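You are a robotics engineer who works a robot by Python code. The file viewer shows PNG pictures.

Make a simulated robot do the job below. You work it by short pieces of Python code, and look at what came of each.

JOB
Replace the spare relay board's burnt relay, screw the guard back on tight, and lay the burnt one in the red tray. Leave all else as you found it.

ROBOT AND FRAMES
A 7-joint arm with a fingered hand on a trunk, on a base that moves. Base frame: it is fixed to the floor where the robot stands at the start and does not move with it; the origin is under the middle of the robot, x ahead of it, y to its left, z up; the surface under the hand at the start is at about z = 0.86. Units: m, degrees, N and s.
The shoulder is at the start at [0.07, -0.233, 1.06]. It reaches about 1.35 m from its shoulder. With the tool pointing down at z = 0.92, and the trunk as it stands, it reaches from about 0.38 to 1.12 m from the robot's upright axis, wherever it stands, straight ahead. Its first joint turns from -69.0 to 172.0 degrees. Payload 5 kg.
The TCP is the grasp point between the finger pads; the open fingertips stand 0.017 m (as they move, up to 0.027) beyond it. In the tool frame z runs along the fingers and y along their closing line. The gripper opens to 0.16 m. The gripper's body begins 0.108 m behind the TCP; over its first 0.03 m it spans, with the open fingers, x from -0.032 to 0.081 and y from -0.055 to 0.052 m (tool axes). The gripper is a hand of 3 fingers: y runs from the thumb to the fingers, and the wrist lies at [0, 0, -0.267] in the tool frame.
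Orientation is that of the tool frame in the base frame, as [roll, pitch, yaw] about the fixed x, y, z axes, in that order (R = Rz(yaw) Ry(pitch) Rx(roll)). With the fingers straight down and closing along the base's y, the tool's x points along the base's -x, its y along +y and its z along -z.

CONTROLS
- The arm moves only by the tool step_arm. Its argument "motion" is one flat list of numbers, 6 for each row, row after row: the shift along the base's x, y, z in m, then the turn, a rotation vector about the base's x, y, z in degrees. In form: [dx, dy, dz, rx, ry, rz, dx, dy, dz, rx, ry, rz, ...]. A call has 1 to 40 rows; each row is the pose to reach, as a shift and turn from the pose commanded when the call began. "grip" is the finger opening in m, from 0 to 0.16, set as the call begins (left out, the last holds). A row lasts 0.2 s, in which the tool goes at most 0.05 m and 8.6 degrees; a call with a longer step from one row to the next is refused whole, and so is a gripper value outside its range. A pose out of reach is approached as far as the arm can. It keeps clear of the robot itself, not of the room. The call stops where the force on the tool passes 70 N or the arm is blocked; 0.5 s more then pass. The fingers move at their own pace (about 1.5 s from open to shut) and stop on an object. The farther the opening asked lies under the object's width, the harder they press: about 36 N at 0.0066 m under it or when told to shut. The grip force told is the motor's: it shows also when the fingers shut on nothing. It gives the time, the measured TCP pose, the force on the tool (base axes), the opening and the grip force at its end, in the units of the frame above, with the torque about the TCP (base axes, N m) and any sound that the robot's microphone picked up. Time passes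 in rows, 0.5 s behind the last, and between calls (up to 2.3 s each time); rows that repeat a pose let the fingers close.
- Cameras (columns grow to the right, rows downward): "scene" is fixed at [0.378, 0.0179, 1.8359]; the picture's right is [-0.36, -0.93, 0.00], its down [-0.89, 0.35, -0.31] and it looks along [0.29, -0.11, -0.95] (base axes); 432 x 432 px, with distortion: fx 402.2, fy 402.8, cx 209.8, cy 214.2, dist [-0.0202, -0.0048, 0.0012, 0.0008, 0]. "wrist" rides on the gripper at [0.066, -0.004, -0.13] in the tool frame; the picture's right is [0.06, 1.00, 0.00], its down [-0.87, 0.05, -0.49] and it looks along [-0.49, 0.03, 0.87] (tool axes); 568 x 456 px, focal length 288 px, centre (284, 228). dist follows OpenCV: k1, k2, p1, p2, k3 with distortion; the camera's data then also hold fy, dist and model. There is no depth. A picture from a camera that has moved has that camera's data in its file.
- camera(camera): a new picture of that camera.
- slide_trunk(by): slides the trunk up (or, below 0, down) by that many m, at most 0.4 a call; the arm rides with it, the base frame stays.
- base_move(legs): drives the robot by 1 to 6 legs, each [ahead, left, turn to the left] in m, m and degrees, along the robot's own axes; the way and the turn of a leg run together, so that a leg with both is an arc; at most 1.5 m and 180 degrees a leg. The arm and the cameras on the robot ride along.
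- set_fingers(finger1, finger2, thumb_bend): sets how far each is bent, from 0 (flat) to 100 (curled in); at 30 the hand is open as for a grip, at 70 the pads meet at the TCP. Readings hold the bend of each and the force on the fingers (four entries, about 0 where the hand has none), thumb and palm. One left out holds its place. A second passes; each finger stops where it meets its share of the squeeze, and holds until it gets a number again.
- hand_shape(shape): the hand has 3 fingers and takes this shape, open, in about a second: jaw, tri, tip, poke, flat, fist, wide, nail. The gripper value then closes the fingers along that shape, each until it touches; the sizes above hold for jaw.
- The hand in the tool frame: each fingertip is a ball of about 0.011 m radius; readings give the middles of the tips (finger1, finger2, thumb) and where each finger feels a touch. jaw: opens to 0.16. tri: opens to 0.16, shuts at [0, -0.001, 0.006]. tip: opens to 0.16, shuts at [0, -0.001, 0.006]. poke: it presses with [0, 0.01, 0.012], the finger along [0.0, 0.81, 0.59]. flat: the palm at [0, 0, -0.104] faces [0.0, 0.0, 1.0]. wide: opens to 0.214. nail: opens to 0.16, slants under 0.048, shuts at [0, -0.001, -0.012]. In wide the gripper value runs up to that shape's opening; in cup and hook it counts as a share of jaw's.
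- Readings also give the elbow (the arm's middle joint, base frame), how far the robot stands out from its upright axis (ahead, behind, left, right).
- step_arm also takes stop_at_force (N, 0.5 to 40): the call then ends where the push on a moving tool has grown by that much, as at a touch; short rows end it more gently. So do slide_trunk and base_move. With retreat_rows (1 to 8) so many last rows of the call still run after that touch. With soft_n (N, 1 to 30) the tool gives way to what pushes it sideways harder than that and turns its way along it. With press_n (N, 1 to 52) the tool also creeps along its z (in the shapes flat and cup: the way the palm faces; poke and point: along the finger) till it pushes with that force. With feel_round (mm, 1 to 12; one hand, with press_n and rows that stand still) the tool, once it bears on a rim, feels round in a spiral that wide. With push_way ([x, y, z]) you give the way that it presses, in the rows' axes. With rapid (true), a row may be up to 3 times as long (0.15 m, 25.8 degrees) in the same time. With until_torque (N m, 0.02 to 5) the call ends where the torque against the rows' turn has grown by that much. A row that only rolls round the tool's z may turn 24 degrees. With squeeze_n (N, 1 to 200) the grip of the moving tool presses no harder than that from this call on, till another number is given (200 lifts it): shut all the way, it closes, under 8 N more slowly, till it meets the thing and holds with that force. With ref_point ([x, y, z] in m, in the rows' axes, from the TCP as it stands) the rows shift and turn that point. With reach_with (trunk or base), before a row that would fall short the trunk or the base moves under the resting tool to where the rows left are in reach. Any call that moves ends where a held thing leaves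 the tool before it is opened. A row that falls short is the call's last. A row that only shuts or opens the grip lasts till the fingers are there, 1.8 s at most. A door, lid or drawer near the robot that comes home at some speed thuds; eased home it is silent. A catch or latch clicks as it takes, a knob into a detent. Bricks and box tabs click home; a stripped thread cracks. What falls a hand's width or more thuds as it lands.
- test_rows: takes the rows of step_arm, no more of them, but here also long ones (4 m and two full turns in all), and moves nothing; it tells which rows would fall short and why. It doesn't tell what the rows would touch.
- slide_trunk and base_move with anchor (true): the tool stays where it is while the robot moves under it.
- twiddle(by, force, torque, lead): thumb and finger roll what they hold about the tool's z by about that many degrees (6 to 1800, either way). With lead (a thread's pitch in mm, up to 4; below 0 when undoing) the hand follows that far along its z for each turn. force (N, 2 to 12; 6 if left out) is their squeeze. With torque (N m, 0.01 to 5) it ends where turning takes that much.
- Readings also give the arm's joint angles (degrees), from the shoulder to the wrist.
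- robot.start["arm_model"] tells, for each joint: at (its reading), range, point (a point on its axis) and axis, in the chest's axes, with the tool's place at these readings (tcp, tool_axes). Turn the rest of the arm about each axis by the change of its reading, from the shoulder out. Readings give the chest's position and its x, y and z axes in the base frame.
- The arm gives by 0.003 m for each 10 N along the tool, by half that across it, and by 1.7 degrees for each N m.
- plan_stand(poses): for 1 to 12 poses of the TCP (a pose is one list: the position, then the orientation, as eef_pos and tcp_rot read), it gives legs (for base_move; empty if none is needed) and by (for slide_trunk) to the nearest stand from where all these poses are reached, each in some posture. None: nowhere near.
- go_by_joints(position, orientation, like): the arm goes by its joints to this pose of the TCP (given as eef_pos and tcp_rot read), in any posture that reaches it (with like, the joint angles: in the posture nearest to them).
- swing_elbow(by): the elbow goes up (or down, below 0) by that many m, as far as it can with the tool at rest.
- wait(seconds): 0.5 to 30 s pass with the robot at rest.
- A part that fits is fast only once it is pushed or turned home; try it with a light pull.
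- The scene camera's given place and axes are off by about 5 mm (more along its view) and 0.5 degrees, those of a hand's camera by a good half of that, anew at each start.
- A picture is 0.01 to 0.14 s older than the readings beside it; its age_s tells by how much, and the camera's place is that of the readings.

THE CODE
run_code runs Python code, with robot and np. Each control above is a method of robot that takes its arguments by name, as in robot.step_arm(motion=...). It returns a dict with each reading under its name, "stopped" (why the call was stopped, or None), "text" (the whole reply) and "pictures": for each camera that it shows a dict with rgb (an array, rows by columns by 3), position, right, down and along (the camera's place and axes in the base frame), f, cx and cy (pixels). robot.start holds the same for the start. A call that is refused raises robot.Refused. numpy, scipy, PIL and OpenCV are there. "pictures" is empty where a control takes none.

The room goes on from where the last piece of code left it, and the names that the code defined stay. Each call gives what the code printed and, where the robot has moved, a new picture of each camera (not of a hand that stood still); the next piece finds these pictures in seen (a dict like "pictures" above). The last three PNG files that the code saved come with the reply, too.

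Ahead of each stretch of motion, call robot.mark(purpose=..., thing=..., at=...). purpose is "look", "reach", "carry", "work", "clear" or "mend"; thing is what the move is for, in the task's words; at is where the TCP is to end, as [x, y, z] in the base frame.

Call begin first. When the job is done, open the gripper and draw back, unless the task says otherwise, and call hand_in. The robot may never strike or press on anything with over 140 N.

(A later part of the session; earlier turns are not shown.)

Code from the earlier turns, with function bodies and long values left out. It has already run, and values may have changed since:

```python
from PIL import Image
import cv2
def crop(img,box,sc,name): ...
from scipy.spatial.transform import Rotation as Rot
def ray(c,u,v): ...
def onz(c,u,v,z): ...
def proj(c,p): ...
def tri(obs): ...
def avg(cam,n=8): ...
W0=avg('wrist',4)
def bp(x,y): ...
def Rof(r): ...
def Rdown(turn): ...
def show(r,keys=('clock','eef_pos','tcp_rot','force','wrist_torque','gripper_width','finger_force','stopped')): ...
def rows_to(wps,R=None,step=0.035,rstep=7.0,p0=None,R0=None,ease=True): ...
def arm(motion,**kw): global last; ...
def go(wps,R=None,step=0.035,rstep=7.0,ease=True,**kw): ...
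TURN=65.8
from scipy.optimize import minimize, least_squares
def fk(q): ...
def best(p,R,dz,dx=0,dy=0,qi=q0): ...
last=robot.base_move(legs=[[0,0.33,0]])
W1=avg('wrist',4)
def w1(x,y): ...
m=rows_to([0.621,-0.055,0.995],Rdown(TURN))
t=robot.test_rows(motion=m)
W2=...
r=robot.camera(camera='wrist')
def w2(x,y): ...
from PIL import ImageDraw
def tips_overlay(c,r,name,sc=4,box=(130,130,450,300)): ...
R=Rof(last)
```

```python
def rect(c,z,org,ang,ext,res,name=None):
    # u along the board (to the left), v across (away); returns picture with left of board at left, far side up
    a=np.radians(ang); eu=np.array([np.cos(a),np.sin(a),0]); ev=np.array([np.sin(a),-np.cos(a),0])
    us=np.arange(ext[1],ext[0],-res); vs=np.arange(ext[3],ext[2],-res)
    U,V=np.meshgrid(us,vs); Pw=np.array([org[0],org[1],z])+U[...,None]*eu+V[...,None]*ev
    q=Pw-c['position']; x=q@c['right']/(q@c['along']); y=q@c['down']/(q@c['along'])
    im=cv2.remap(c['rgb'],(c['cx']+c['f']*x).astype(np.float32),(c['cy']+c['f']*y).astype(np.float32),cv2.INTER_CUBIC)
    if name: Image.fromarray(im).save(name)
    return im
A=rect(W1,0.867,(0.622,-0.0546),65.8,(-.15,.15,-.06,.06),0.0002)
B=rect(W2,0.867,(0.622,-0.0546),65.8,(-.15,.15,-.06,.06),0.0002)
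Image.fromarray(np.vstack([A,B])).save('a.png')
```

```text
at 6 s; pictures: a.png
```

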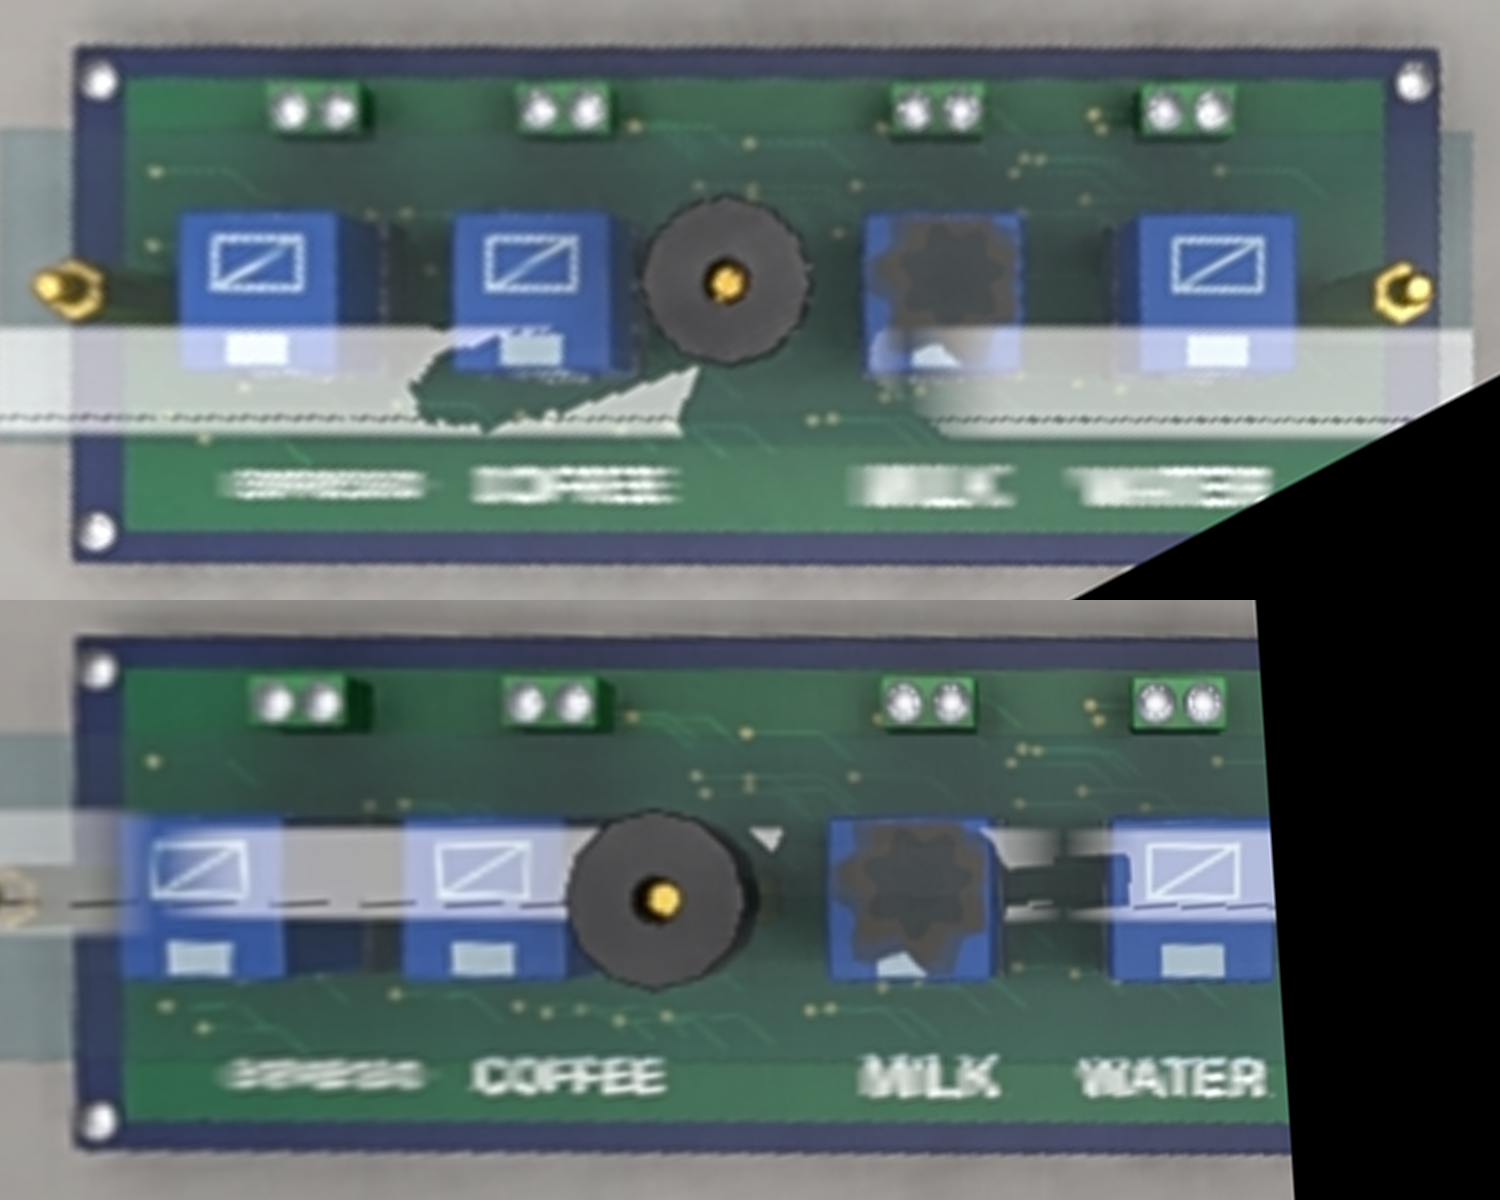

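```python
def rpix(c,x,y,z=0.867,org=(0.622,-0.0546),ang=65.8,ext=(-.15,.15,-.06,.06),res=0.0002):
    a=np.radians(ang); eu=np.array([np.cos(a),np.sin(a),0]); ev=np.array([np.sin(a),-np.cos(a),0])
    return proj(c,np.array([org[0],org[1],z])+(ext[1]-x*res)*eu+(ext[3]-y*res)*ev)
F={'sLF':((99,80),(99,670)),'sLN':((97,532),(100,1122)),'v1':((155,172),(152,762)),'v2':((634,126),(632,717)),'v3':((749,143),(746,733)),'v4':((855,186),(853,777)),'v5':((1093,115),(1090,705)),'v6':((1101,129),(1098,720)),'v7':((1220,170),(1217,761)),'v8':((812,420),(810,1010)),'v9':((832,419),(830,1008)),'v10':((205,438),(204,1028)),
'r1s':((257,263),(199,870)),'r1w':((257,349),(199,957)),'r2s':((531,264),(483,871)),'r2w':((531,350),(483,959)),'r4s':((1218,265),(1192,872)),'r4w':((1217,351),(1193,960)),'stud':((726,283),(661,899)),'nut':((726,281),(657,900))}
CAMS={'W0':W0,'W1':W1,'W2':W2}
OBS=[]
for n,(a,b) in F.items():
    OBS.append((n,'W1',rpix(W1,*a))); OBS.append((n,'W2',rpix(W2,b[0],b[1]-600)))
OBS+=[('sRF','W1',rpix(W1,1413,81)),('sRF','W0',np.array([448+204/6-.5,588/6-.5])),
 ('v5','W0',np.array([448+587/6-.5,727/6-.5])),('v7','W0',np.array([448+449/6-.5,604/6-.5])),
 ('pinL','W1',np.array(w1(1186,739))),('pinL','W2',np.array(w2(361,1051)))]
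def corr(c,e):
    M=np.array([c['right'],c['down'],c['along']]).T
    d=dict(c); d['position']=c['position']+M@e[:3]; M2=M@Rot.from_rotvec(e[3:6]).as_matrix()
    d['right'],d['down'],d['along']=M2.T
    if len(e)>6: d['position']=d['position']+e[6:9]
    return d
def bundle(OBS,CAMS,TIPS=[],verbose=True,sp=0.0004):
    names=sorted({o[0] for o in OBS}); cn=list(CAMS)
    X0=[tri([(CAMS[c],*uv) for n,c,uv in OBS if n==nm])[0] for nm in names]
    nc=len(cn)
    def f(x):
        e=x[:6]; C={k:corr(CAMS[k],np.r_[e,x[6+3*i:9+3*i]]) for i,k in enumerate(cn)}; X=x[6+3*nc:].reshape(-1,3)
        r=[(proj(C[c],X[names.index(n)])-uv)/0.3 for n,c,uv in OBS]
        r+=[(proj(corr(c,e),P)-uv)/1.0 for c,P,uv in TIPS]
        vz=[X[i,2] for i,n in enumerate(names) if n[0]=='v']
        return np.r_[np.ravel(r),e[:3]/0.002,e[3:]/np.radians(.3),x[6:6+3*nc]/sp,(np.array(vz)-np.mean(vz))/0.0001]
    s=least_squares(f,np.r_[np.zeros(6+3*nc),np.ravel(X0)],x_scale=0.001,loss='soft_l1')
    X=dict(zip(names,s.x[6+3*nc:].reshape(-1,3)))
    if verbose:
        print('e',(s.x[:3]*1000).round(2),np.degrees(s.x[3:6]).round(2),'cost',s.cost); print((s.x[6:6+3*nc]*1000).round(1).reshape(-1,3))
        for n in names: print(n,X[n].round(4))
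    return s.x[:6],X
E,X=bundle(OBS,CAMS)
tips_overlay(corr(W2,E),last,'a.png')
```

```text
e [0.58 0.88 0.47] [-0.16 -0.06  0.32] cost 53.87866299112103
[[ 0.1 -0.  -0. ]
 [-0.   0.  -0.2]
 [-0.   0.   0.2]]
nut [ 0.6224 -0.0537  0.9279]
pinL [0.6709 0.0523 0.9135]
r1s [0.6616 0.0207 0.9076]
r1w [0.6481 0.0271 0.9073]
r2s [ 0.6416 -0.0228  0.9073]
r2w [ 0.628  -0.0165  0.9071]
r4s [ 0.5916 -0.1317  0.9092]
r4w [ 0.5779 -0.1259  0.9065]
sLF [0.7178 0.0467 0.8677]
sLN [0.6357 0.0848 0.8668]
sRF [ 0.6087 -0.1917  0.8681]
stud [ 0.6225 -0.0534  0.9248]
v1 [0.6959 0.0435 0.8696]
v10 [0.6436 0.0562 0.8696]
v2 [ 0.6645 -0.047   0.8696]
v3 [ 0.6521 -0.0663  0.8696]
v4 [ 0.6355 -0.0819  0.8696]
v5 [ 0.6286 -0.1305  0.8696]
v6 [ 0.6255 -0.1308  0.8696]
v7 [ 0.6085 -0.149   0.8695]
v8 [ 0.5969 -0.0549  0.8696]
v9 [ 0.5955 -0.0587  0.8696]
at 6 s; pictures: a.png
```

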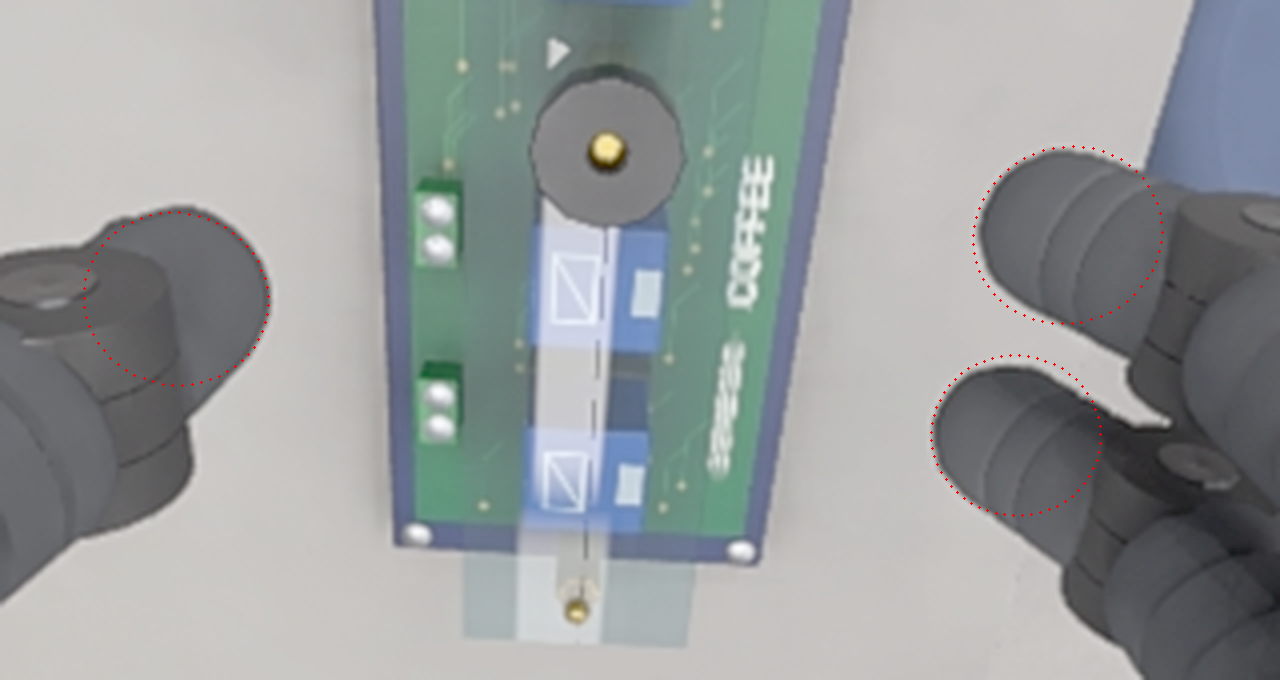

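```python
robot.mark(purpose="reach",thing="guard's thumb nut",at=[0.6224,-0.0537,0.932])
last=robot.hand_shape(shape='tip'); print(last['text'])
```

```text
clock: 6.6
eef_pos: [0.6209, -0.0508, 0.9966]
tcp_rot: [179.9, 0.0, -114.0]
force: [0.6, 0.7, -0.1]
wrist_torque: [0.01, 0.03, -0.02]
gripper_width: 0.1585
finger_force: 0.0
shape: tip
bend: [31.0, 31.0, 32.0]
finger forces: [0.0, 0.0, 0.0, 0.1, 0.0, 0.0]
fingertips: [[0.0153, 0.0895, 0.006], [-0.015, 0.09, 0.0058], [0.0002, -0.0907, 0.0052]]
joint angles: [-18.9, 138.1, 27.9, 118.2, -65.5, 38.3, -8.8]
elbow: [0.2421, -0.2623, 1.4551]
trunk travel left (down, up): [-0.45, 0.49]
robot x, y, heading: [0.0015, 0.3334, 0.2]
stands out: [0.723, 0.28, 0.28, 0.702]
chest position: [0.0023, 0.3276, 1.0595]
chest axes: [[1.0, 0.001, -0.003], [-0.001, 1.0, 0.0045], [0.003, -0.0045, 1.0]]
at 7 s; pictures: scene, wrist
```

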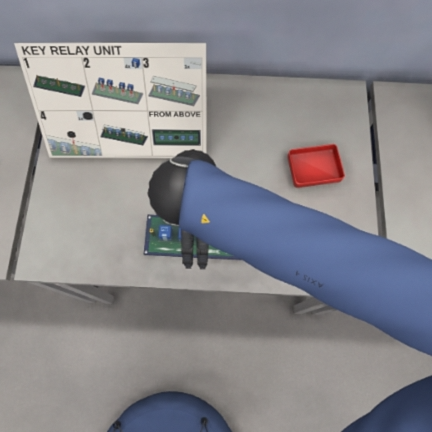

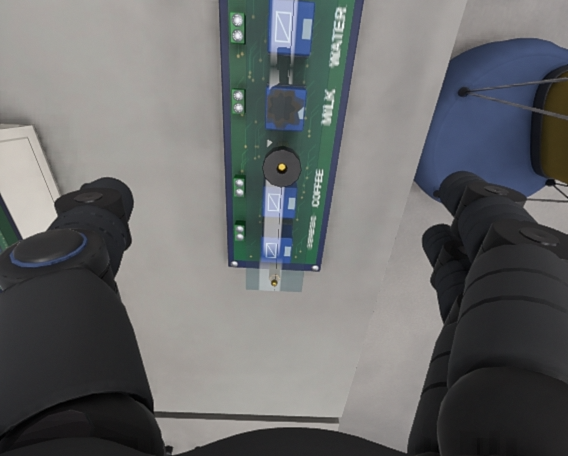

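```python
TURN=65.7
go([0.6215,-0.0533,0.948],Rdown(TURN),step=0.009,grip=0.042); print(last['text'])
W3=avg('wrist',4); r3=last
tips_overlay(corr(W3,E),last,'a.png',sc=5,box=(170,100,400,300))
rect(corr(W3,E),0.8696,(0.622,-0.0546),65.8,(-.15,.15,-.06,.06),0.0002,'b.png');
```

```text
{'clock': 8.6, 'eef_pos': [0.6224, -0.0535, 0.9457], 'tcp_rot': [179.8, -0.1, -114.6], 'force': [0.8, -0.2, -0.4], 'wrist_torque': [-0.01, -0.06, -0.01], 'gripper_width': 0.0482, 'finger_force': 12.5, 'stopped': None}
clock: 8.6
eef_pos: [0.6224, -0.0535, 0.9457]
tcp_rot: [179.8, -0.1, -114.6]
force: [0.8, -0.2, -0.4]
wrist_torque: [-0.01, -0.06, -0.01]
gripper_width: 0.0482
finger_force: 12.5
shape: tip
bend: [59.0, 59.0, 57.0]
finger forces: [0.0, 0.0, 0.1, 0.0, 0.0, 0.0]
fingertips: [[0.0152, 0.0323, 0.0052], [-0.0147, 0.0314, 0.0059], [0.0004, -0.0399, 0.005]]
joint angles: [-22.2, 136.7, 27.0, 120.3, -62.9, 33.7, -6.4]
elbow: [0.2605, -0.2687, 1.4349]
joints allow a turn about the tool's z of: [180.0, -160.0]
trunk travel left (down, up): [-0.45, 0.49]
robot x, y, heading: [0.0015, 0.3334, 0.2]
stands out: [0.706, 0.28, 0.28, 0.713]
chest position: [0.0024, 0.3276, 1.0595]
chest axes: [[1.0, 0.001, -0.0031], [-0.001, 1.0, 0.0046], [0.0031, -0.0046, 1.0]]
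at 9 s; pictures: scene, wrist, a.png, b.png
```

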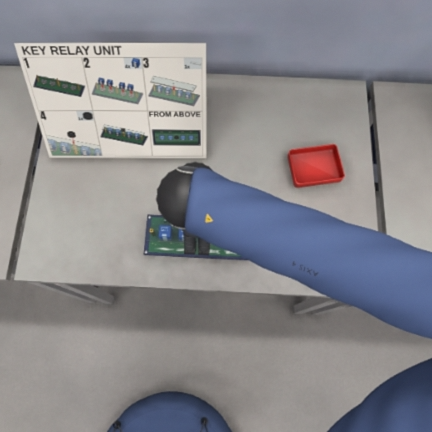

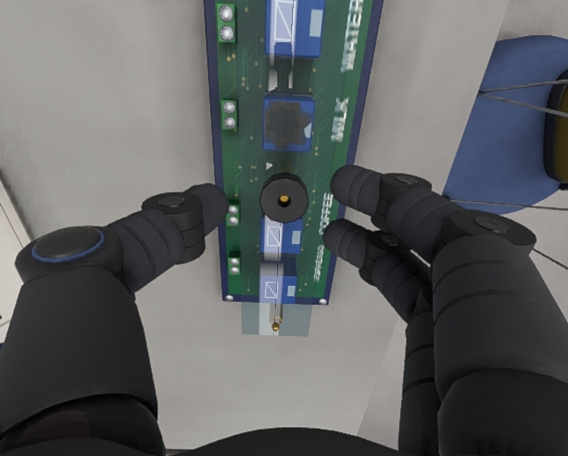

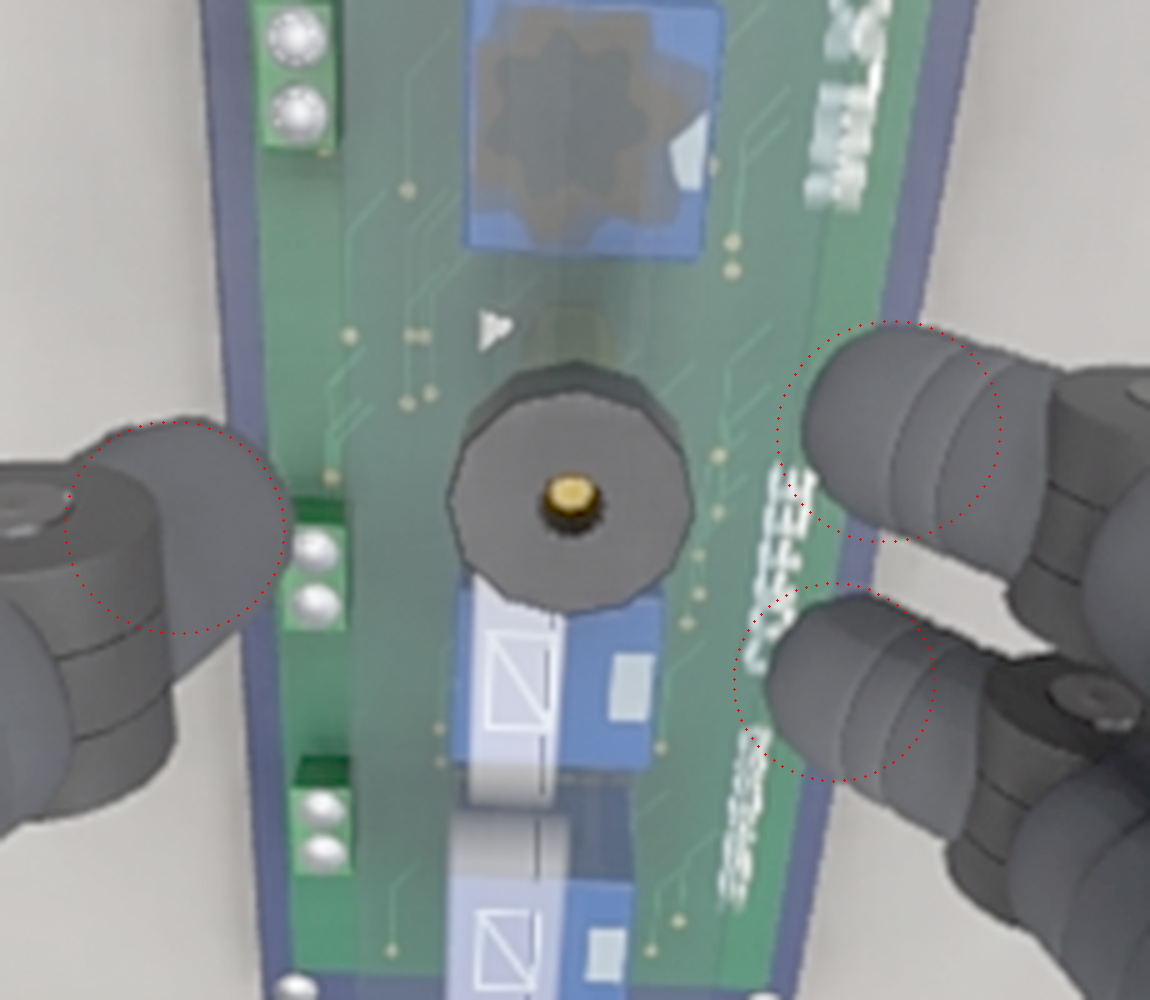

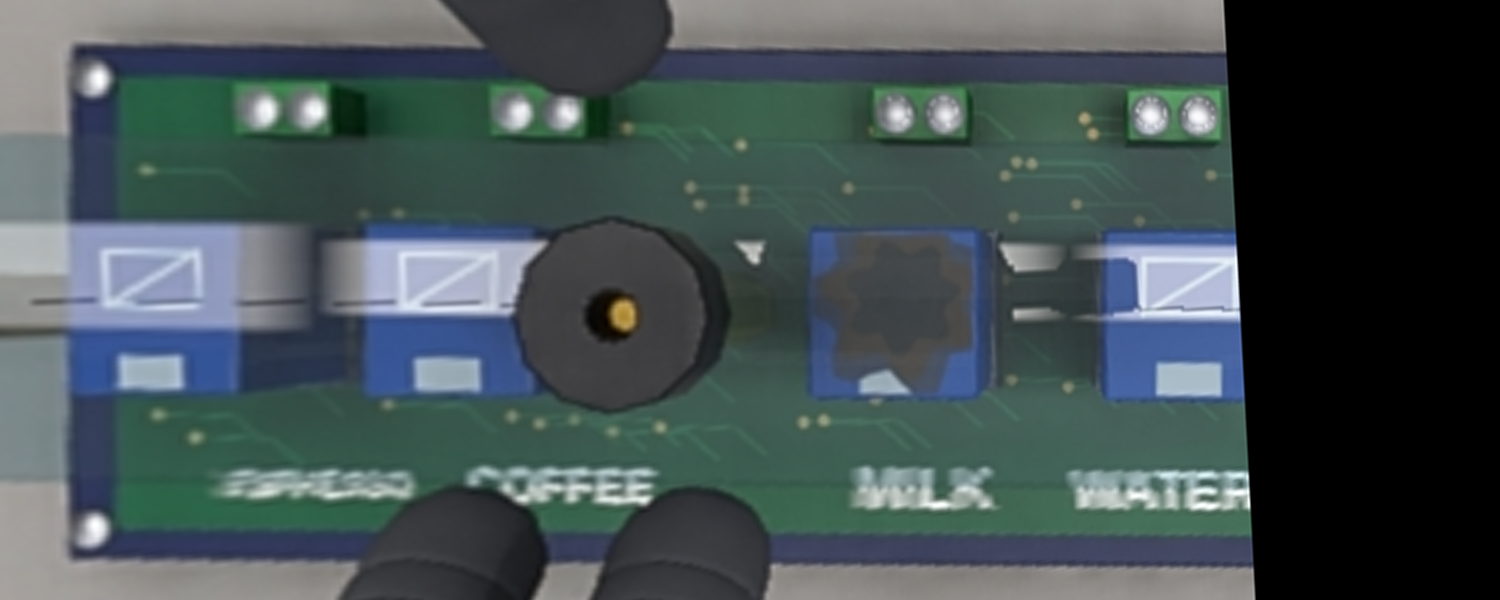

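```python
print(robot.camera(camera='wrist').keys())
def corr(c,e):
    M=np.array([c['right'],c['down'],c['along']]).T
    d=dict(c); d['position']=c['position']+M@e[:3]; M2=M@Rot.from_rotvec(e[3:6]).as_matrix()
    if len(e)>6:
        d['position']=d['position']+e[6:9]; M2=Rot.from_rotvec(e[9:12]).as_matrix()@M2
    d['right'],d['down'],d['along']=M2.T
    return d
def bundle(OBS,CAMS,verbose=True,sp=0.0004,sr=0.1,only=None):
    names=sorted({o[0] for o in OBS}); cn=list(CAMS)
    names=[n for n in names if sum(o[0]==n for o in OBS)>1]; OBS=[o for o in OBS if o[0] in names]
    X0=[tri([(CAMS[c],*uv) for n,c,uv in OBS if n==nm])[0] for nm in names]
    nc=len(cn); idx=[names.index(o[0]) for o in OBS]
    def f(x):
        e=x[:6]; pv=x[6:6+6*nc].reshape(-1,6); C={k:corr(CAMS[k],np.r_[e,pv[i]]) for i,k in enumerate(cn)}; X=x[6+6*nc:].reshape(-1,3)
        r=[(proj(C[c],X[i])-uv)/0.25 for i,(n,c,uv) in zip(idx,OBS)]
        vz=[X[i,2] for i,n in enumerate(names) if n[0]=='v']
        return np.r_[np.ravel(r),e[:3]/0.002,e[3:]/np.radians(.3),np.ravel(pv[:,:3])/sp,np.ravel(pv[:,3:])/np.radians(sr),(np.array(vz)-np.mean(vz))/0.0001]
    s=least_squares(f,np.r_[np.zeros(6+6*nc),np.ravel(X0)],x_scale=0.001,loss='soft_l1',max_nfev=60)
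    X=dict(zip(names,s.x[6+6*nc:].reshape(-1,3))); pv=s.x[6:6+6*nc].reshape(-1,6)
    if verbose:
        print('e',(s.x[:3]*1000).round(2),np.degrees(s.x[3:6]).round(2),'cost',s.cost); print(np.c_[pv[:,:3]*1000,np.degrees(pv[:,3:])].round(2))
        for n in names:
            if only is None or n in only: print(n,X[n].round(4))
    return s.x[:6],X,{k:corr(CAMS[k],np.r_[s.x[:6],pv[i]]) for i,k in enumerate(cn)}
c3=corr(W3,E); CAMS['W3']=W3
for n,a in {'sLF':(92,77),'sLN':(91,529),'v1':(146,170),'v2':(627,128),'v3':(741,145),'v4':(848,188),'v5':(1085,119),'v6':(1093,134),'v7':(1211,175),'v8':(804,422),'v9':(824,420),'v10':(196,438),'r1s':(152,279),'r1w':(151,372),'r2s':(448,282),'r2w':(448,375),'r4w':(1188,379),'nut':(610,314)}.items():
    OBS.append((n,'W3',rpix(c3,*a,z=0.8696)))
E,X,CC=bundle(OBS,CAMS)
```

```text
dict_keys(['stopped', 'text', 'taken', 'pictures'])
e [-0.32  1.44  0.66] [0.02 0.08 0.33] cost 73.40450326338885
[[ 0.05  0.02  0.04  0.01 -0.01 -0.05]
 [-0.03 -0.06 -0.14 -0.02  0.02  0.03]
 [-0.53  0.06  1.04  0.04  0.06  0.  ]
 [ 0.45 -0.01 -0.41 -0.02 -0.03 -0.  ]]
nut [ 0.6217 -0.0544  0.9318]
pinL [0.6699 0.0512 0.9154]
r1s [0.6607 0.0199 0.9093]
r1w [0.6472 0.026  0.9094]
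r2s [ 0.6407 -0.0236  0.9097]
r2w [ 0.6272 -0.0174  0.9096]
r4s [ 0.5913 -0.1316  0.9118]
r4w [ 0.5778 -0.1258  0.9098]
sLF [0.716  0.0452 0.8707]
sLN [0.6348 0.0833 0.8694]
sRF [ 0.6083 -0.1918  0.8688]
stud [ 0.6219 -0.054   0.9276]
v1 [0.6946 0.0426 0.8714]
v10 [0.6426 0.0553 0.8714]
v2 [ 0.6636 -0.0473  0.8714]
v3 [ 0.6513 -0.0665  0.8714]
v4 [ 0.6348 -0.0822  0.8714]
v5 [ 0.6281 -0.1306  0.8714]
v6 [ 0.6249 -0.1309  0.8714]
v7 [ 0.6079 -0.1489  0.8714]
v8 [ 0.5963 -0.0554  0.8714]
v9 [ 0.595  -0.0591  0.8714]
at 9 s; pictures: none, as the robot has not moved
```

```python
def grid(c,box,sc,name=None,gam=1.0,st=10):
    im=Image.fromarray(c['rgb']).crop(box); im=im.resize((im.width*sc,im.height*sc),Image.BICUBIC)
    if gam!=1: im=Image.fromarray((255*(np.array(im)/255.)**gam).astype(np.uint8))
    d=ImageDraw.Draw(im)
    for x in range((box[0]//st+1)*st,box[2],st):
        X_=(x-box[0]+.5)*sc; d.line([X_,0,X_,8],fill=(255,0,0)); d.text((X_+2,8),str(x),fill=(255,0,0))
    for y in range((box[1]//st+1)*st,box[3],st):
        Y_=(y-box[1]+.5)*sc; d.line([0,Y_,8,Y_],fill=(255,0,0)); d.text((10,Y_-5),str(y),fill=(255,0,0))
    if name: im.save(name)
    return im
grid(W3,(230,290,330,345),12,'a.png'); grid(W2,(230,255,330,305),12,'b.png'); grid(W1,(365,125,435,200),12,'c.png')
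```

```text
at 9 s; pictures: a.png, b.png, c.png
```

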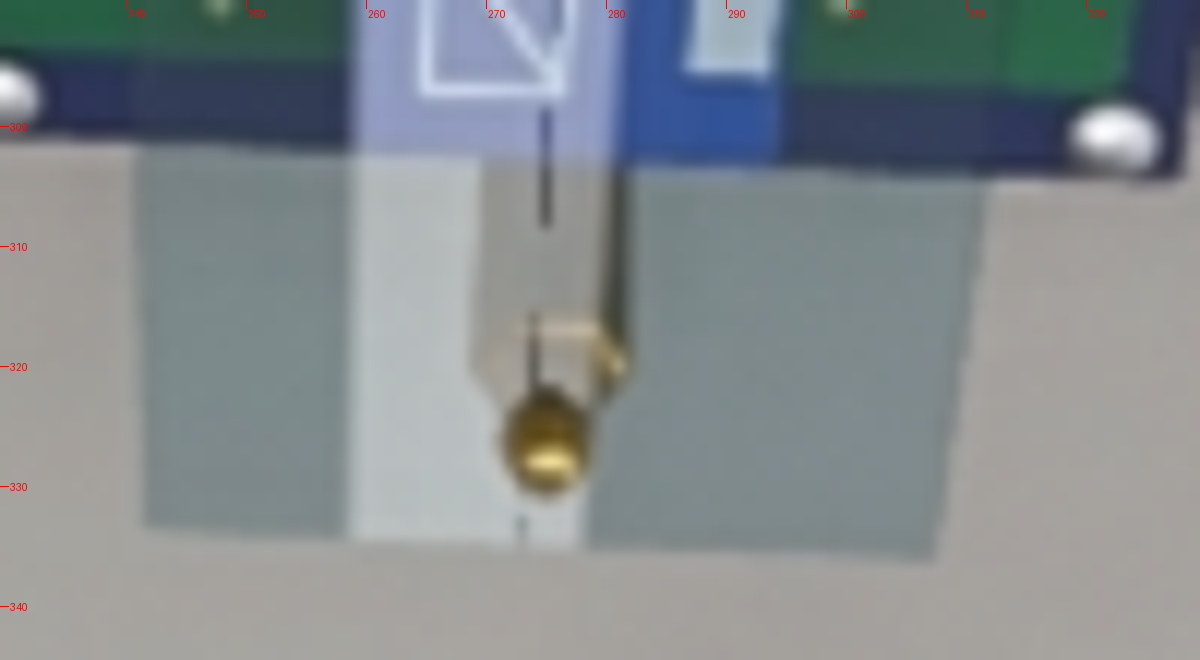

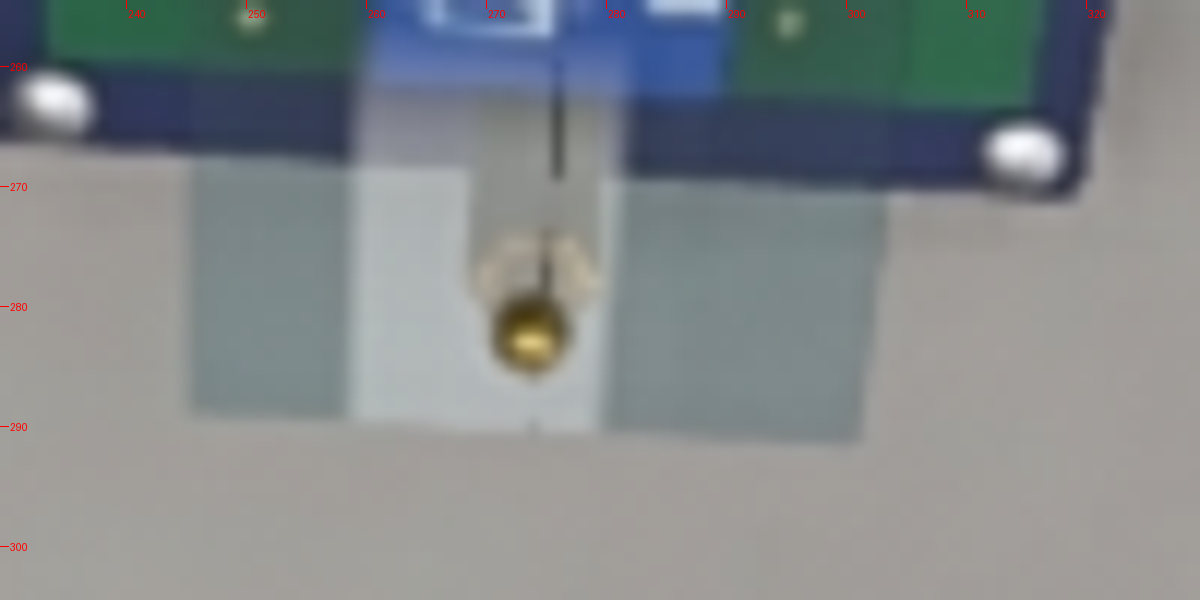

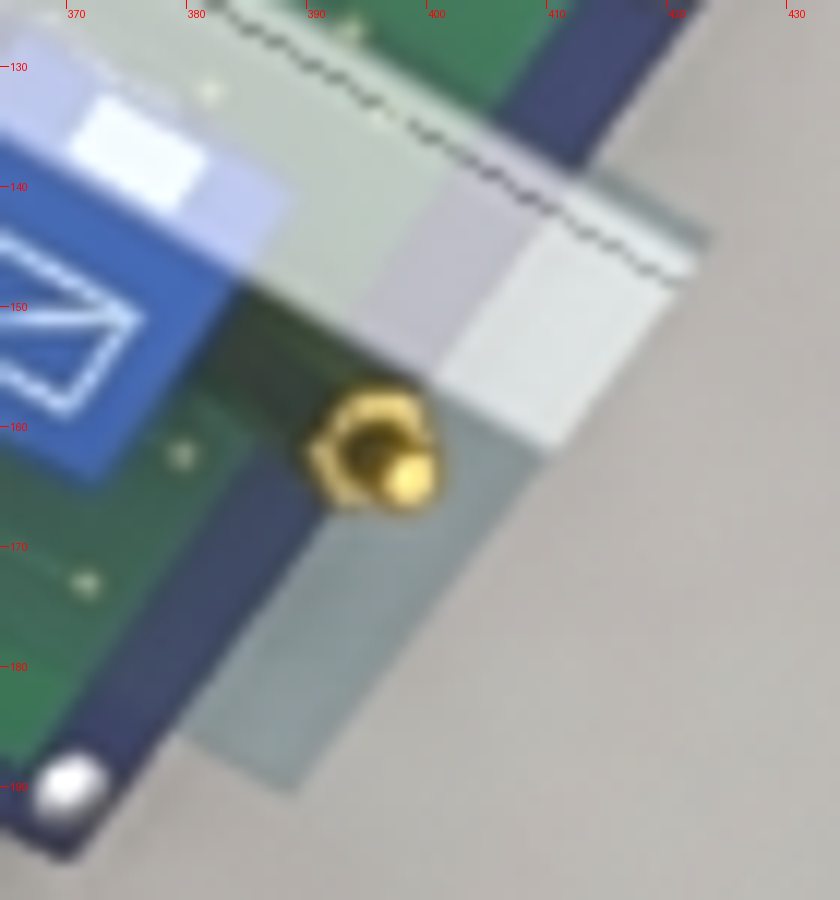

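```python
def gp(box,sc,x,y): return np.array([box[0]+x/sc-.5,box[1]+y/sc-.5])
b3=(230,290);b2=(230,255);b1=(365,125)
OBS=[o for o in OBS if o[0]!='pinL']
for n,p3,p2,p1 in [('gFL',(144,528),(190,415),(293,798)),('gNL',(936,561),(860,443),(716,236)),('pinL',(548,462),(531,345),(409,479)),('hexL',(550,372),(535,282),(374,452))]:
    OBS+=[(n,'W3',gp(b3,12,*p3)),(n,'W2',gp(b2,12,*p2)),(n,'W1',gp(b1,12,*p1))]
E,X,CC=bundle(OBS,CAMS,only=['gFL','gNL','pinL','hexL','nut','stud','r2s','v1'])
```

```text
e [-0.34  1.2   0.57] [-0.02  0.07  0.34] cost 74.86561988575185
[[ 0.05  0.02  0.04  0.01 -0.01 -0.05]
 [-0.03 -0.06 -0.14 -0.03  0.01  0.04]
 [-0.51  0.02  1.14  0.04  0.07 -0.  ]
 [ 0.46  0.02 -0.41 -0.02 -0.03 -0.01]]
gFL [0.6984 0.0488 0.9157]
gNL [0.6495 0.0706 0.9163]
hexL [0.6697 0.0505 0.9102]
nut [ 0.6217 -0.0545  0.9317]
pinL [0.6698 0.0508 0.9176]
r2s [ 0.6407 -0.0237  0.9097]
stud [ 0.6219 -0.0541  0.9275]
v1 [0.6947 0.0425 0.8715]
at 9 s; pictures: none, as the robot has not moved
```

```python
def mount(c,r):
    R=Rof(r); return (R.inv().apply(c['position']-np.array(r['eef_pos']))*1000).round(1)
print(mount(robot.start['pictures']['wrist'],robot.start), mount(W0,robot.start))
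print(mount(last['pictures']['wrist'],last), mount(W3,last), mount(seen['wrist'],last))
print(W1['position'],W2['position'],W3['position'],last['pictures']['wrist']['position'])
R0_=Rof(robot.start); c0=robot.start['pictures']['wrist']
MP=R0_.inv().apply(c0['position']-np.array(robot.start['eef_pos'])); MR=R0_.inv().as_matrix()@np.array([c0['right'],c0['down'],c0['along']]).T
def tcp_of(c):
    R=Rot.from_matrix(np.array([c['right'],c['down'],c['along']]).T@MR.T); return c['position']-R.apply(MP),R
for c in (W1,W2,W3): p,R=tcp_of(c); print(p.round(4),R.as_euler('xyz',degrees=True).round(2))
```

```text
[  66.2   -4.7 -130. ] [  66.2   -4.7 -130. ]
Traceback (most recent call last):
  File "code19", line 5, in <module>
    print(mount(last['pictures']['wrist'],last), mount(W3,last), mount(seen['wrist'],last))
                ~~~~~~~~~~~~~~~~^^^^^^^^^
KeyError: 'wrist'
at 9 s; pictures: none, as the robot has not moved
```

```python
print(mount(W3,last), mount(seen['wrist'],last))
R0_=Rof(robot.start); c0=robot.start['pictures']['wrist']
MP=R0_.inv().apply(c0['position']-np.array(robot.start['eef_pos'])); MR=R0_.inv().as_matrix()@np.array([c0['right'],c0['down'],c0['along']]).T
def tcp_of(c):
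    R=Rot.from_matrix(np.array([c['right'],c['down'],c['along']]).T@MR.T); return c['position']-R.apply(MP),R
for c in (W1,W2,W3,seen['wrist']): p,R=tcp_of(c); print(p.round(4),R.as_euler('xyz',degrees=True).round(2))
```

```text
[  67.5   -3.2 -131.1] [  67.5   -3.2 -131.1]
[ 0.658  -0.0619  1.0614] [1.7957e+02 2.0000e-02 1.7993e+02]
[ 0.6212 -0.0509  0.9957] [ 1.7990e+02  8.0000e-02 -1.1404e+02]
[ 0.6204 -0.0536  0.947 ] [ 1.7975e+02  9.0000e-02 -1.1447e+02]
[ 0.6204 -0.0536  0.947 ] [ 1.7975e+02  9.0000e-02 -1.1447e+02]
at 9 s; pictures: none, as the robot has not moved
```

```python
def lin(d,n,rv=(0,0,0)):
    return [float(x) for i in range(1,n+1) for x in list(np.array(d)*i/n)+list(np.array(rv)*i/n)]
arm(lin([-0.0003,-0.0002,-0.0128],4),grip=0.036,stop_at_force=3); print(last['text'])
W4=avg('wrist',3); tips_overlay(corr(W4,E),last,'a.png',sc=6,box=(200,130,380,290))
```

```text
{'clock': 10.4, 'eef_pos': [0.6215, -0.0545, 0.9349], 'tcp_rot': [179.8, -0.1, -114.6], 'force': [0.4, -0.1, 0.2], 'wrist_torque': [-0.01, 0.01, 0.04], 'gripper_width': 0.0362, 'finger_force': 0.1, 'stopped': None}
clock: 10.4
eef_pos: [0.6215, -0.0545, 0.9349]
tcp_rot: [179.8, -0.1, -114.6]
force: [0.4, -0.1, 0.2]
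wrist_torque: [-0.01, 0.01, 0.04]
gripper_width: 0.0362
finger_force: 0.1
shape: tip
bend: [61.0, 61.0, 61.0]
finger forces: [0.0, 0.0, 0.0, 0.0, 0.1, 0.1]
fingertips: [[0.0152, 0.0292, 0.0063], [-0.0145, 0.0284, 0.0062], [0.0008, -0.0302, 0.0057]]
joint angles: [-22.7, 136.3, 26.6, 120.8, -62.4, 32.6, -6.2]
elbow: [0.2624, -0.2771, 1.4313]
joints allow a turn about the tool's z of: [180.0, -170.0]
trunk travel left (down, up): [-0.45, 0.49]
robot x, y, heading: [0.0015, 0.3334, 0.2]
stands out: [0.7, 0.28, 0.28, 0.716]
chest position: [0.0024, 0.3275, 1.0595]
chest axes: [[1.0, 0.001, -0.0031], [-0.001, 1.0, 0.0046], [0.0031, -0.0046, 1.0]]
at 10 s; pictures: scene, wrist, a.png
```

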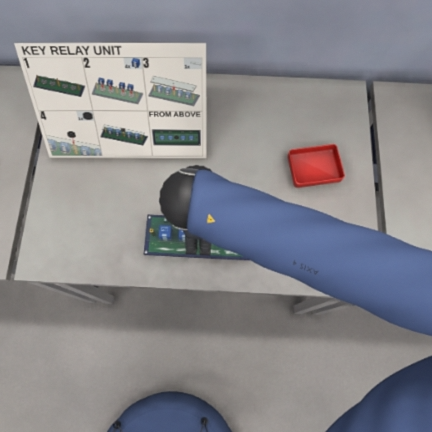

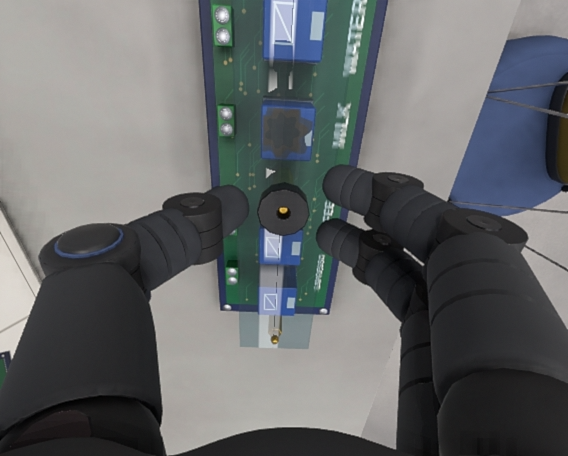

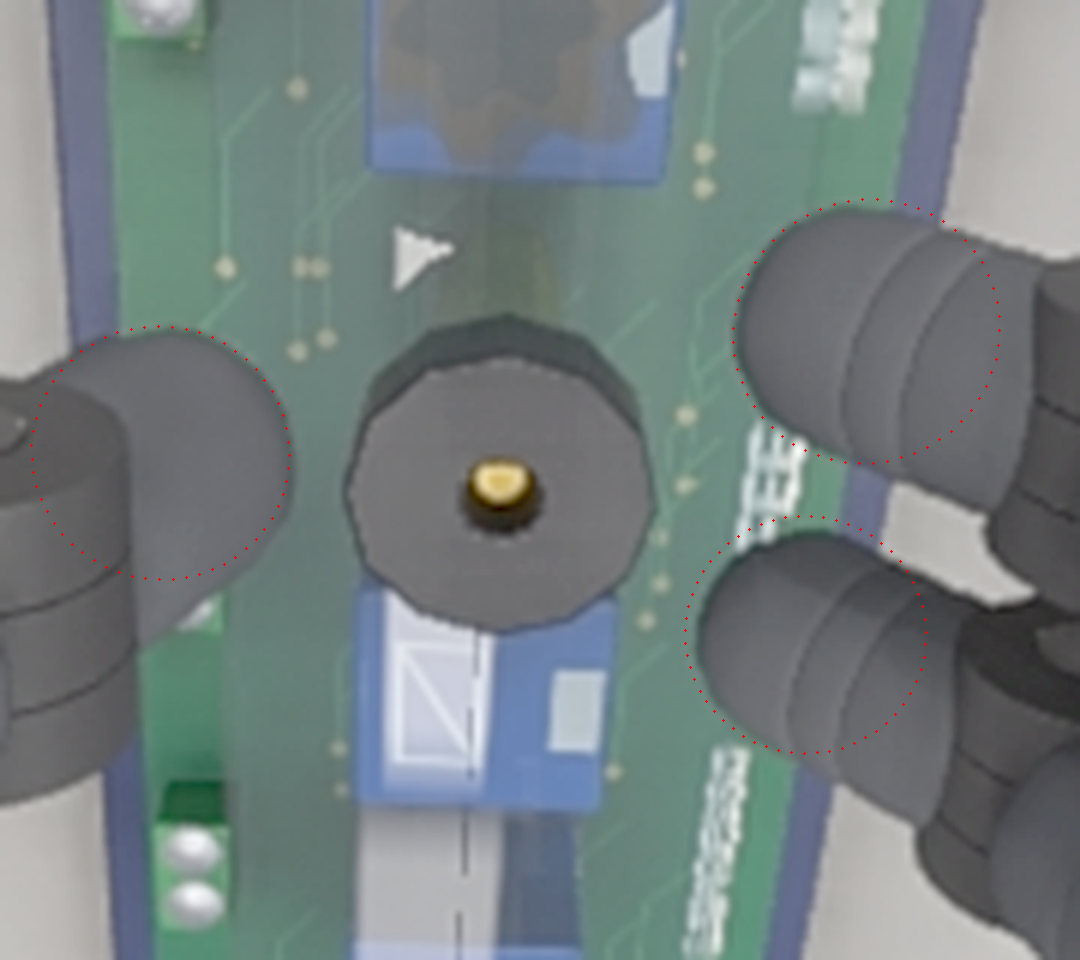

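```python
robot.mark(purpose="work",thing="guard's thumb nut",at=[0.6215,-0.054,0.936])
last=robot.twiddle(by=-360,force=8,lead=-1.0); print(last['text'])
W5=avg('wrist',3); tips_overlay(corr(W5,E),last,'a.png',sc=6,box=(200,130,380,290))
```

```text
clock: 55.6
eef_pos: [0.6205, -0.0501, 0.9443]
tcp_rot: [179.9, 0.0, -114.2]
force: [0.8, 0.9, 0.2]
mean force: [-0.13, 0.41, 0.34]
wrist_torque: [-0.01, 0.02, 0.02]
gripper_width: 0.0261
finger_force: 0.1
shape: tip
bend: [63.0, 63.0, 64.0]
finger forces: [0.1, 0.1, 0.0, 0.0, 0.1, 0.1]
fingertips: [[0.0145, 0.0239, 0.0055], [-0.0153, 0.0243, 0.0057], [-0.0001, -0.0257, 0.0051]]
joint angles: [-22.0, 136.9, 26.6, 120.6, -62.3, 33.6, -6.3]
elbow: [0.2594, -0.2706, 1.4377]
trunk travel left (down, up): [-0.45, 0.49]
robot x, y, heading: [0.0015, 0.3334, 0.2]
stands out: [0.697, 0.28, 0.28, 0.712]
chest position: [0.0024, 0.3275, 1.0595]
chest axes: [[1.0, 0.001, -0.0031], [-0.001, 1.0, 0.0046], [0.0031, -0.0046, 1.0]]
fingers rolled: -360.0
strokes: 6
at 56 s; pictures: scene, wrist, a.png
```

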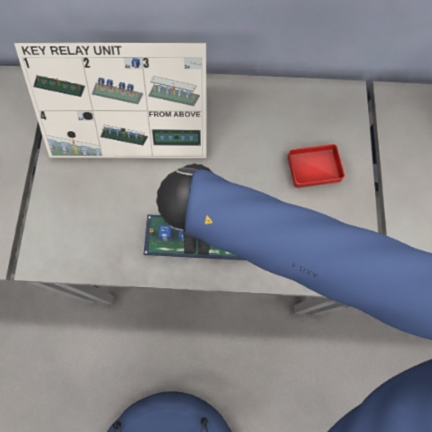

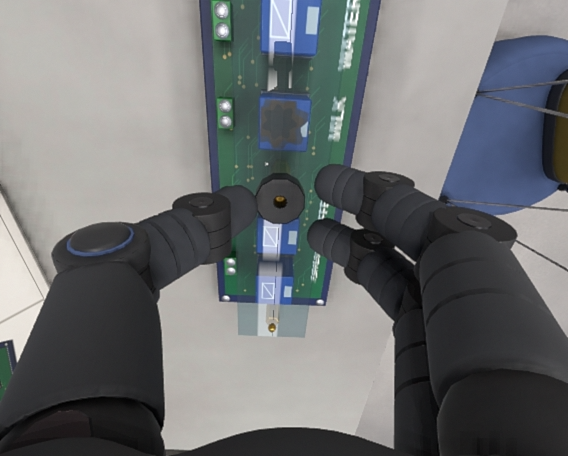

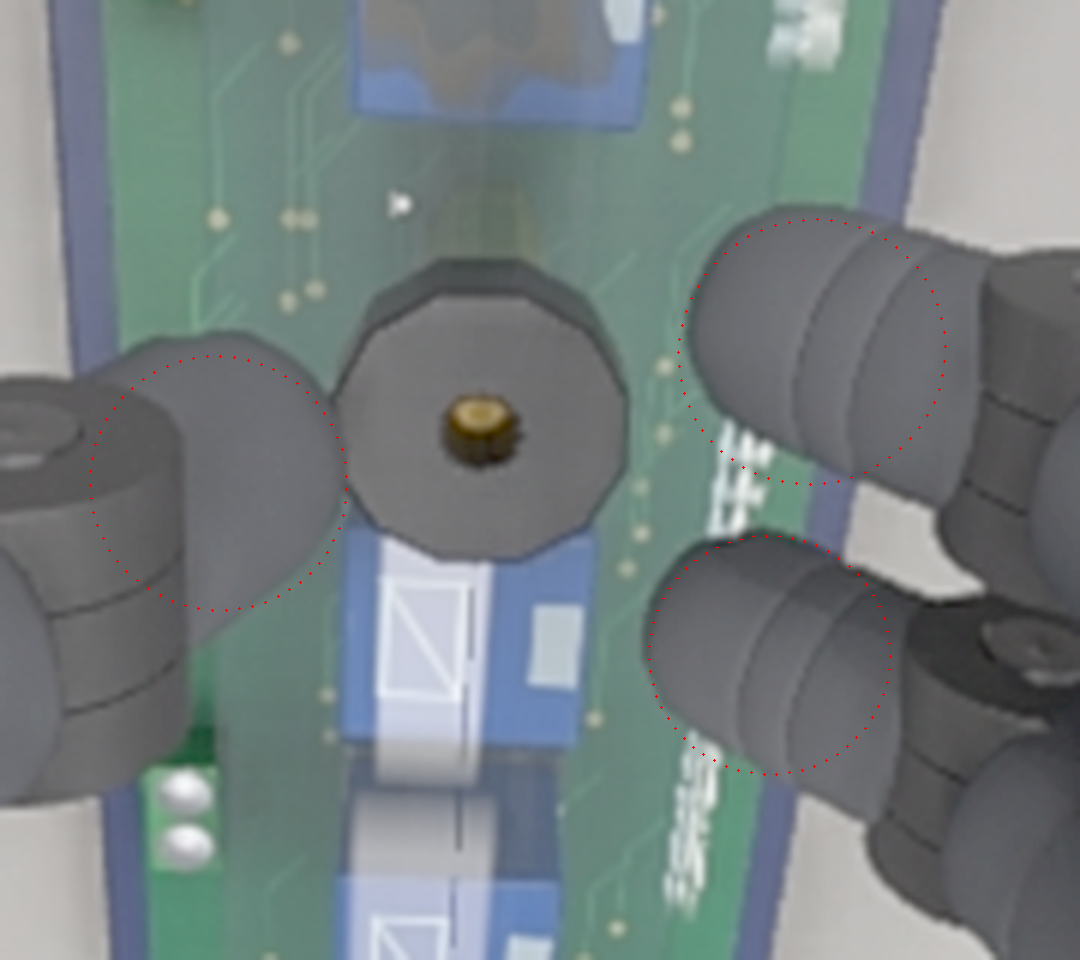

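```python
ZP=X['v1'][2]
def blob(c,uv,rad=3.5):
    im=c['rgb'].astype(float); s=im[...,0]-0.5*(im[...,2])
    u=np.array(uv,float)
    for it in range(6):
        x0,y0=int(round(u[0])),int(round(u[1])); R=int(rad)+2
        if x0-R<0 or y0-R<0 or x0+R>=568 or y0+R>=456: return None,0
        yy,xx=np.mgrid[y0-R:y0+R+1,x0-R:x0+R+1]; p=s[y0-R:y0+R+1,x0-R:x0+R+1]
        bg=np.median(p); w=np.clip(p-bg-4,0,None)*np.exp(-((xx-u[0])**2+(yy-u[1])**2)/(2*(rad*.6)**2))
        if w.sum()<1: return None,0
        u=np.array([(w*xx).sum(),(w*yy).sum()])/w.sum()
    return u,(p.max()-bg)
vl=[(146,170),(627,128),(741,145),(848,188),(1085,119),(1093,134),(1211,175),(804,422),(824,420),(196,438),(158,414),(388,405),(512,416),(540,423),(612,432),(660,428),(690,187),(699,205),(1005,176),(1013,217),(1076,204),(1068,387),(1011,380),(363,214),(398,213),(1139,221)]
VIA=[]
for a in vl:
    u,k=blob(W3,rpix(c3,*a,z=0.8696),2.5)
    if u is not None: VIA.append(onz(CC['W3'],*u,ZP))
VIA=np.array(VIA)
def loc(c,verbose=True,init=None):
    e=np.zeros(6) if init is None else init
    for it,rad in enumerate((3.5,2.5,2.5)):
        cc=corr(c,np.r_[E,e]); ob=[]
        for P in VIA:
            u0=proj(cc,P); u,k=blob(c,u0,rad)
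            if u is None or k<18 or np.linalg.norm(u-u0)>(5,2,1.2)[it]: continue
            px=c['rgb'][int(round(u[1])),int(round(u[0]))].astype(float)
            if px[1]-px[2]<12: continue
            ob.append((P,u))
        f=lambda e: np.r_[np.ravel([(proj(corr(c,np.r_[E,e]),P)-u)/0.15 for P,u in ob]),e[:3]/0.001,e[3:]/np.radians(.15)]
        s=least_squares(f,e,x_scale=0.001,loss='cauchy' if it else 'soft_l1'); e=s.x
    cc=corr(c,np.r_[E,e])
    p,R=tcp_of(c); p=Rot.from_rotvec(e[3:]).apply(p-c['position'])+c['position']+e[:3]; R=Rot.from_rotvec(e[3:])*R
    if verbose: print('n',len(ob),'rms',np.sqrt(np.mean(s.fun[:-6]**2)).round(2)*0.15,'shift',(e[:3]*1000).round(1),np.degrees(e[3:]).round(2),'tcp',p.round(4),R.as_euler('xyz',degrees=True).round(2))
    cc['tcp']=p; cc['R']=R
    return cc
L2,L3,L4,L5=[loc(c) for c in (W2,W3,W4,W5)]
def on_axis(c,uv,xy):
    f=lambda z: proj(c,[xy[0],xy[1],z[0]])-uv
    s=least_squares(f,[0.93]); return s.x[0].round(4),s.fun.round(1)
print('W4',on_axis(L4,gp((200,130),6,501,495),X['nut']),'W5',on_axis(L5,gp((200,130),6,480,428),X['nut']))
print(tri([(CC['W1'],*rpix(W1,726,281)),(L2,*rpix(W2,657,300)),(L3,*rpix(c3,610,314,z=0.8696)),(L4,*gp((200,130),6,501,495))]))
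```

```text
n 24 rms 0.11699999999999999 shift [-0.7  0.1  1.2] [0.02 0.03 0.03] tcp [ 0.6204 -0.0507  0.9969] [ 1.7987e+02  8.0000e-02 -1.1401e+02]
n 24 rms 0.0015 shift [ 0.5  0.  -0.4] [-0.03 -0.02 -0.  ] tcp [ 0.621  -0.0536  0.9466] [ 1.7978e+02  7.0000e-02 -1.1448e+02]
n 23 rms 0.058499999999999996 shift [-0.7 -0.6  0.2] [-0.01 -0.02  0.05] tcp [ 0.6198 -0.0555  0.9362] [ 1.7975e+02  1.3000e-01 -1.1447e+02]
n 23 rms 0.066 shift [-0.6 -0.5  0.5] [-0.06 -0.    0.09] tcp [ 0.6191 -0.0521  0.9448] [ 1.7971e+02  1.6000e-01 -1.1425e+02]
W4 (np.float64(0.9305), array([-0.1,  0. ])) W5 (np.float64(0.9315), array([-0., -0.]))
(array([ 0.62177826, -0.05439862,  0.93084768]), [array([0., 0.]), array([-0.2,  0.1]), array([ 0.2, -0.6]), array([-0. ,  0.5])])
at 56 s; pictures: none, as the robot has not moved
```

```python
NUT=np.array([0.6218,-0.0544])
robot.mark(purpose="mend",thing="guard's thumb nut",at=[0.6227,-0.0548,0.933])
m=[0.002,-0.0015,-0.001,0,0,0, 0.0036,-0.0027,-0.004,0,0,0, 0.0036,-0.0027,-0.008,0,0,0, 0.0036,-0.0027,-0.0105,0,0,0, 0.0036,-0.0027,-0.012,0,0,0]
arm(m,grip=0.033,stop_at_force=3); print(last['text'])
W6=avg('wrist',3); L6=loc(W6); tips_overlay(corr(W6,E),last,'a.png',sc=6,box=(200,130,380,290))
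```

```text
{'clock': 57.1, 'eef_pos': [0.6234, -0.0548, 0.9338], 'tcp_rot': [179.9, 0.0, -114.2], 'force': [0.5, -0.2, -0.4], 'wrist_torque': [0.01, 0.0, 0.01], 'gripper_width': 0.0319, 'finger_force': 0.1, 'stopped': None}
clock: 57.1
eef_pos: [0.6234, -0.0548, 0.9338]
tcp_rot: [179.9, 0.0, -114.2]
force: [0.5, -0.2, -0.4]
wrist_torque: [0.01, 0.0, 0.01]
gripper_width: 0.0319
finger_force: 0.1
shape: tip
bend: [62.0, 62.0, 62.0]
finger forces: [0.1, 0.1, 0.0, 0.0, 0.0, 0.1]
fingertips: [[0.0149, 0.027, 0.0057], [-0.0149, 0.0272, 0.0063], [-0.0002, -0.0291, 0.0048]]
joint angles: [-24.7, 134.5, 29.6, 120.3, -65.2, 31.8, -7.1]
elbow: [0.2702, -0.2858, 1.4159]
joints allow a turn about the tool's z of: [180.0, -160.0]
trunk travel left (down, up): [-0.45, 0.49]
robot x, y, heading: [0.0015, 0.3334, 0.2]
stands out: [0.703, 0.28, 0.28, 0.728]
chest position: [0.0024, 0.3274, 1.0601]
chest axes: [[1.0, 0.001, -0.0032], [-0.001, 1.0, 0.0047], [0.0032, -0.0047, 1.0]]
n 23 rms 0.1065 shift [ 0.3 -0.7  0. ] [-0.02  0.01 -0.05] tcp [ 0.6227 -0.0554  0.9342] [ 1.7976e+02  1.3000e-01 -1.1428e+02]
at 57 s; pictures: scene, wrist, a.png
```

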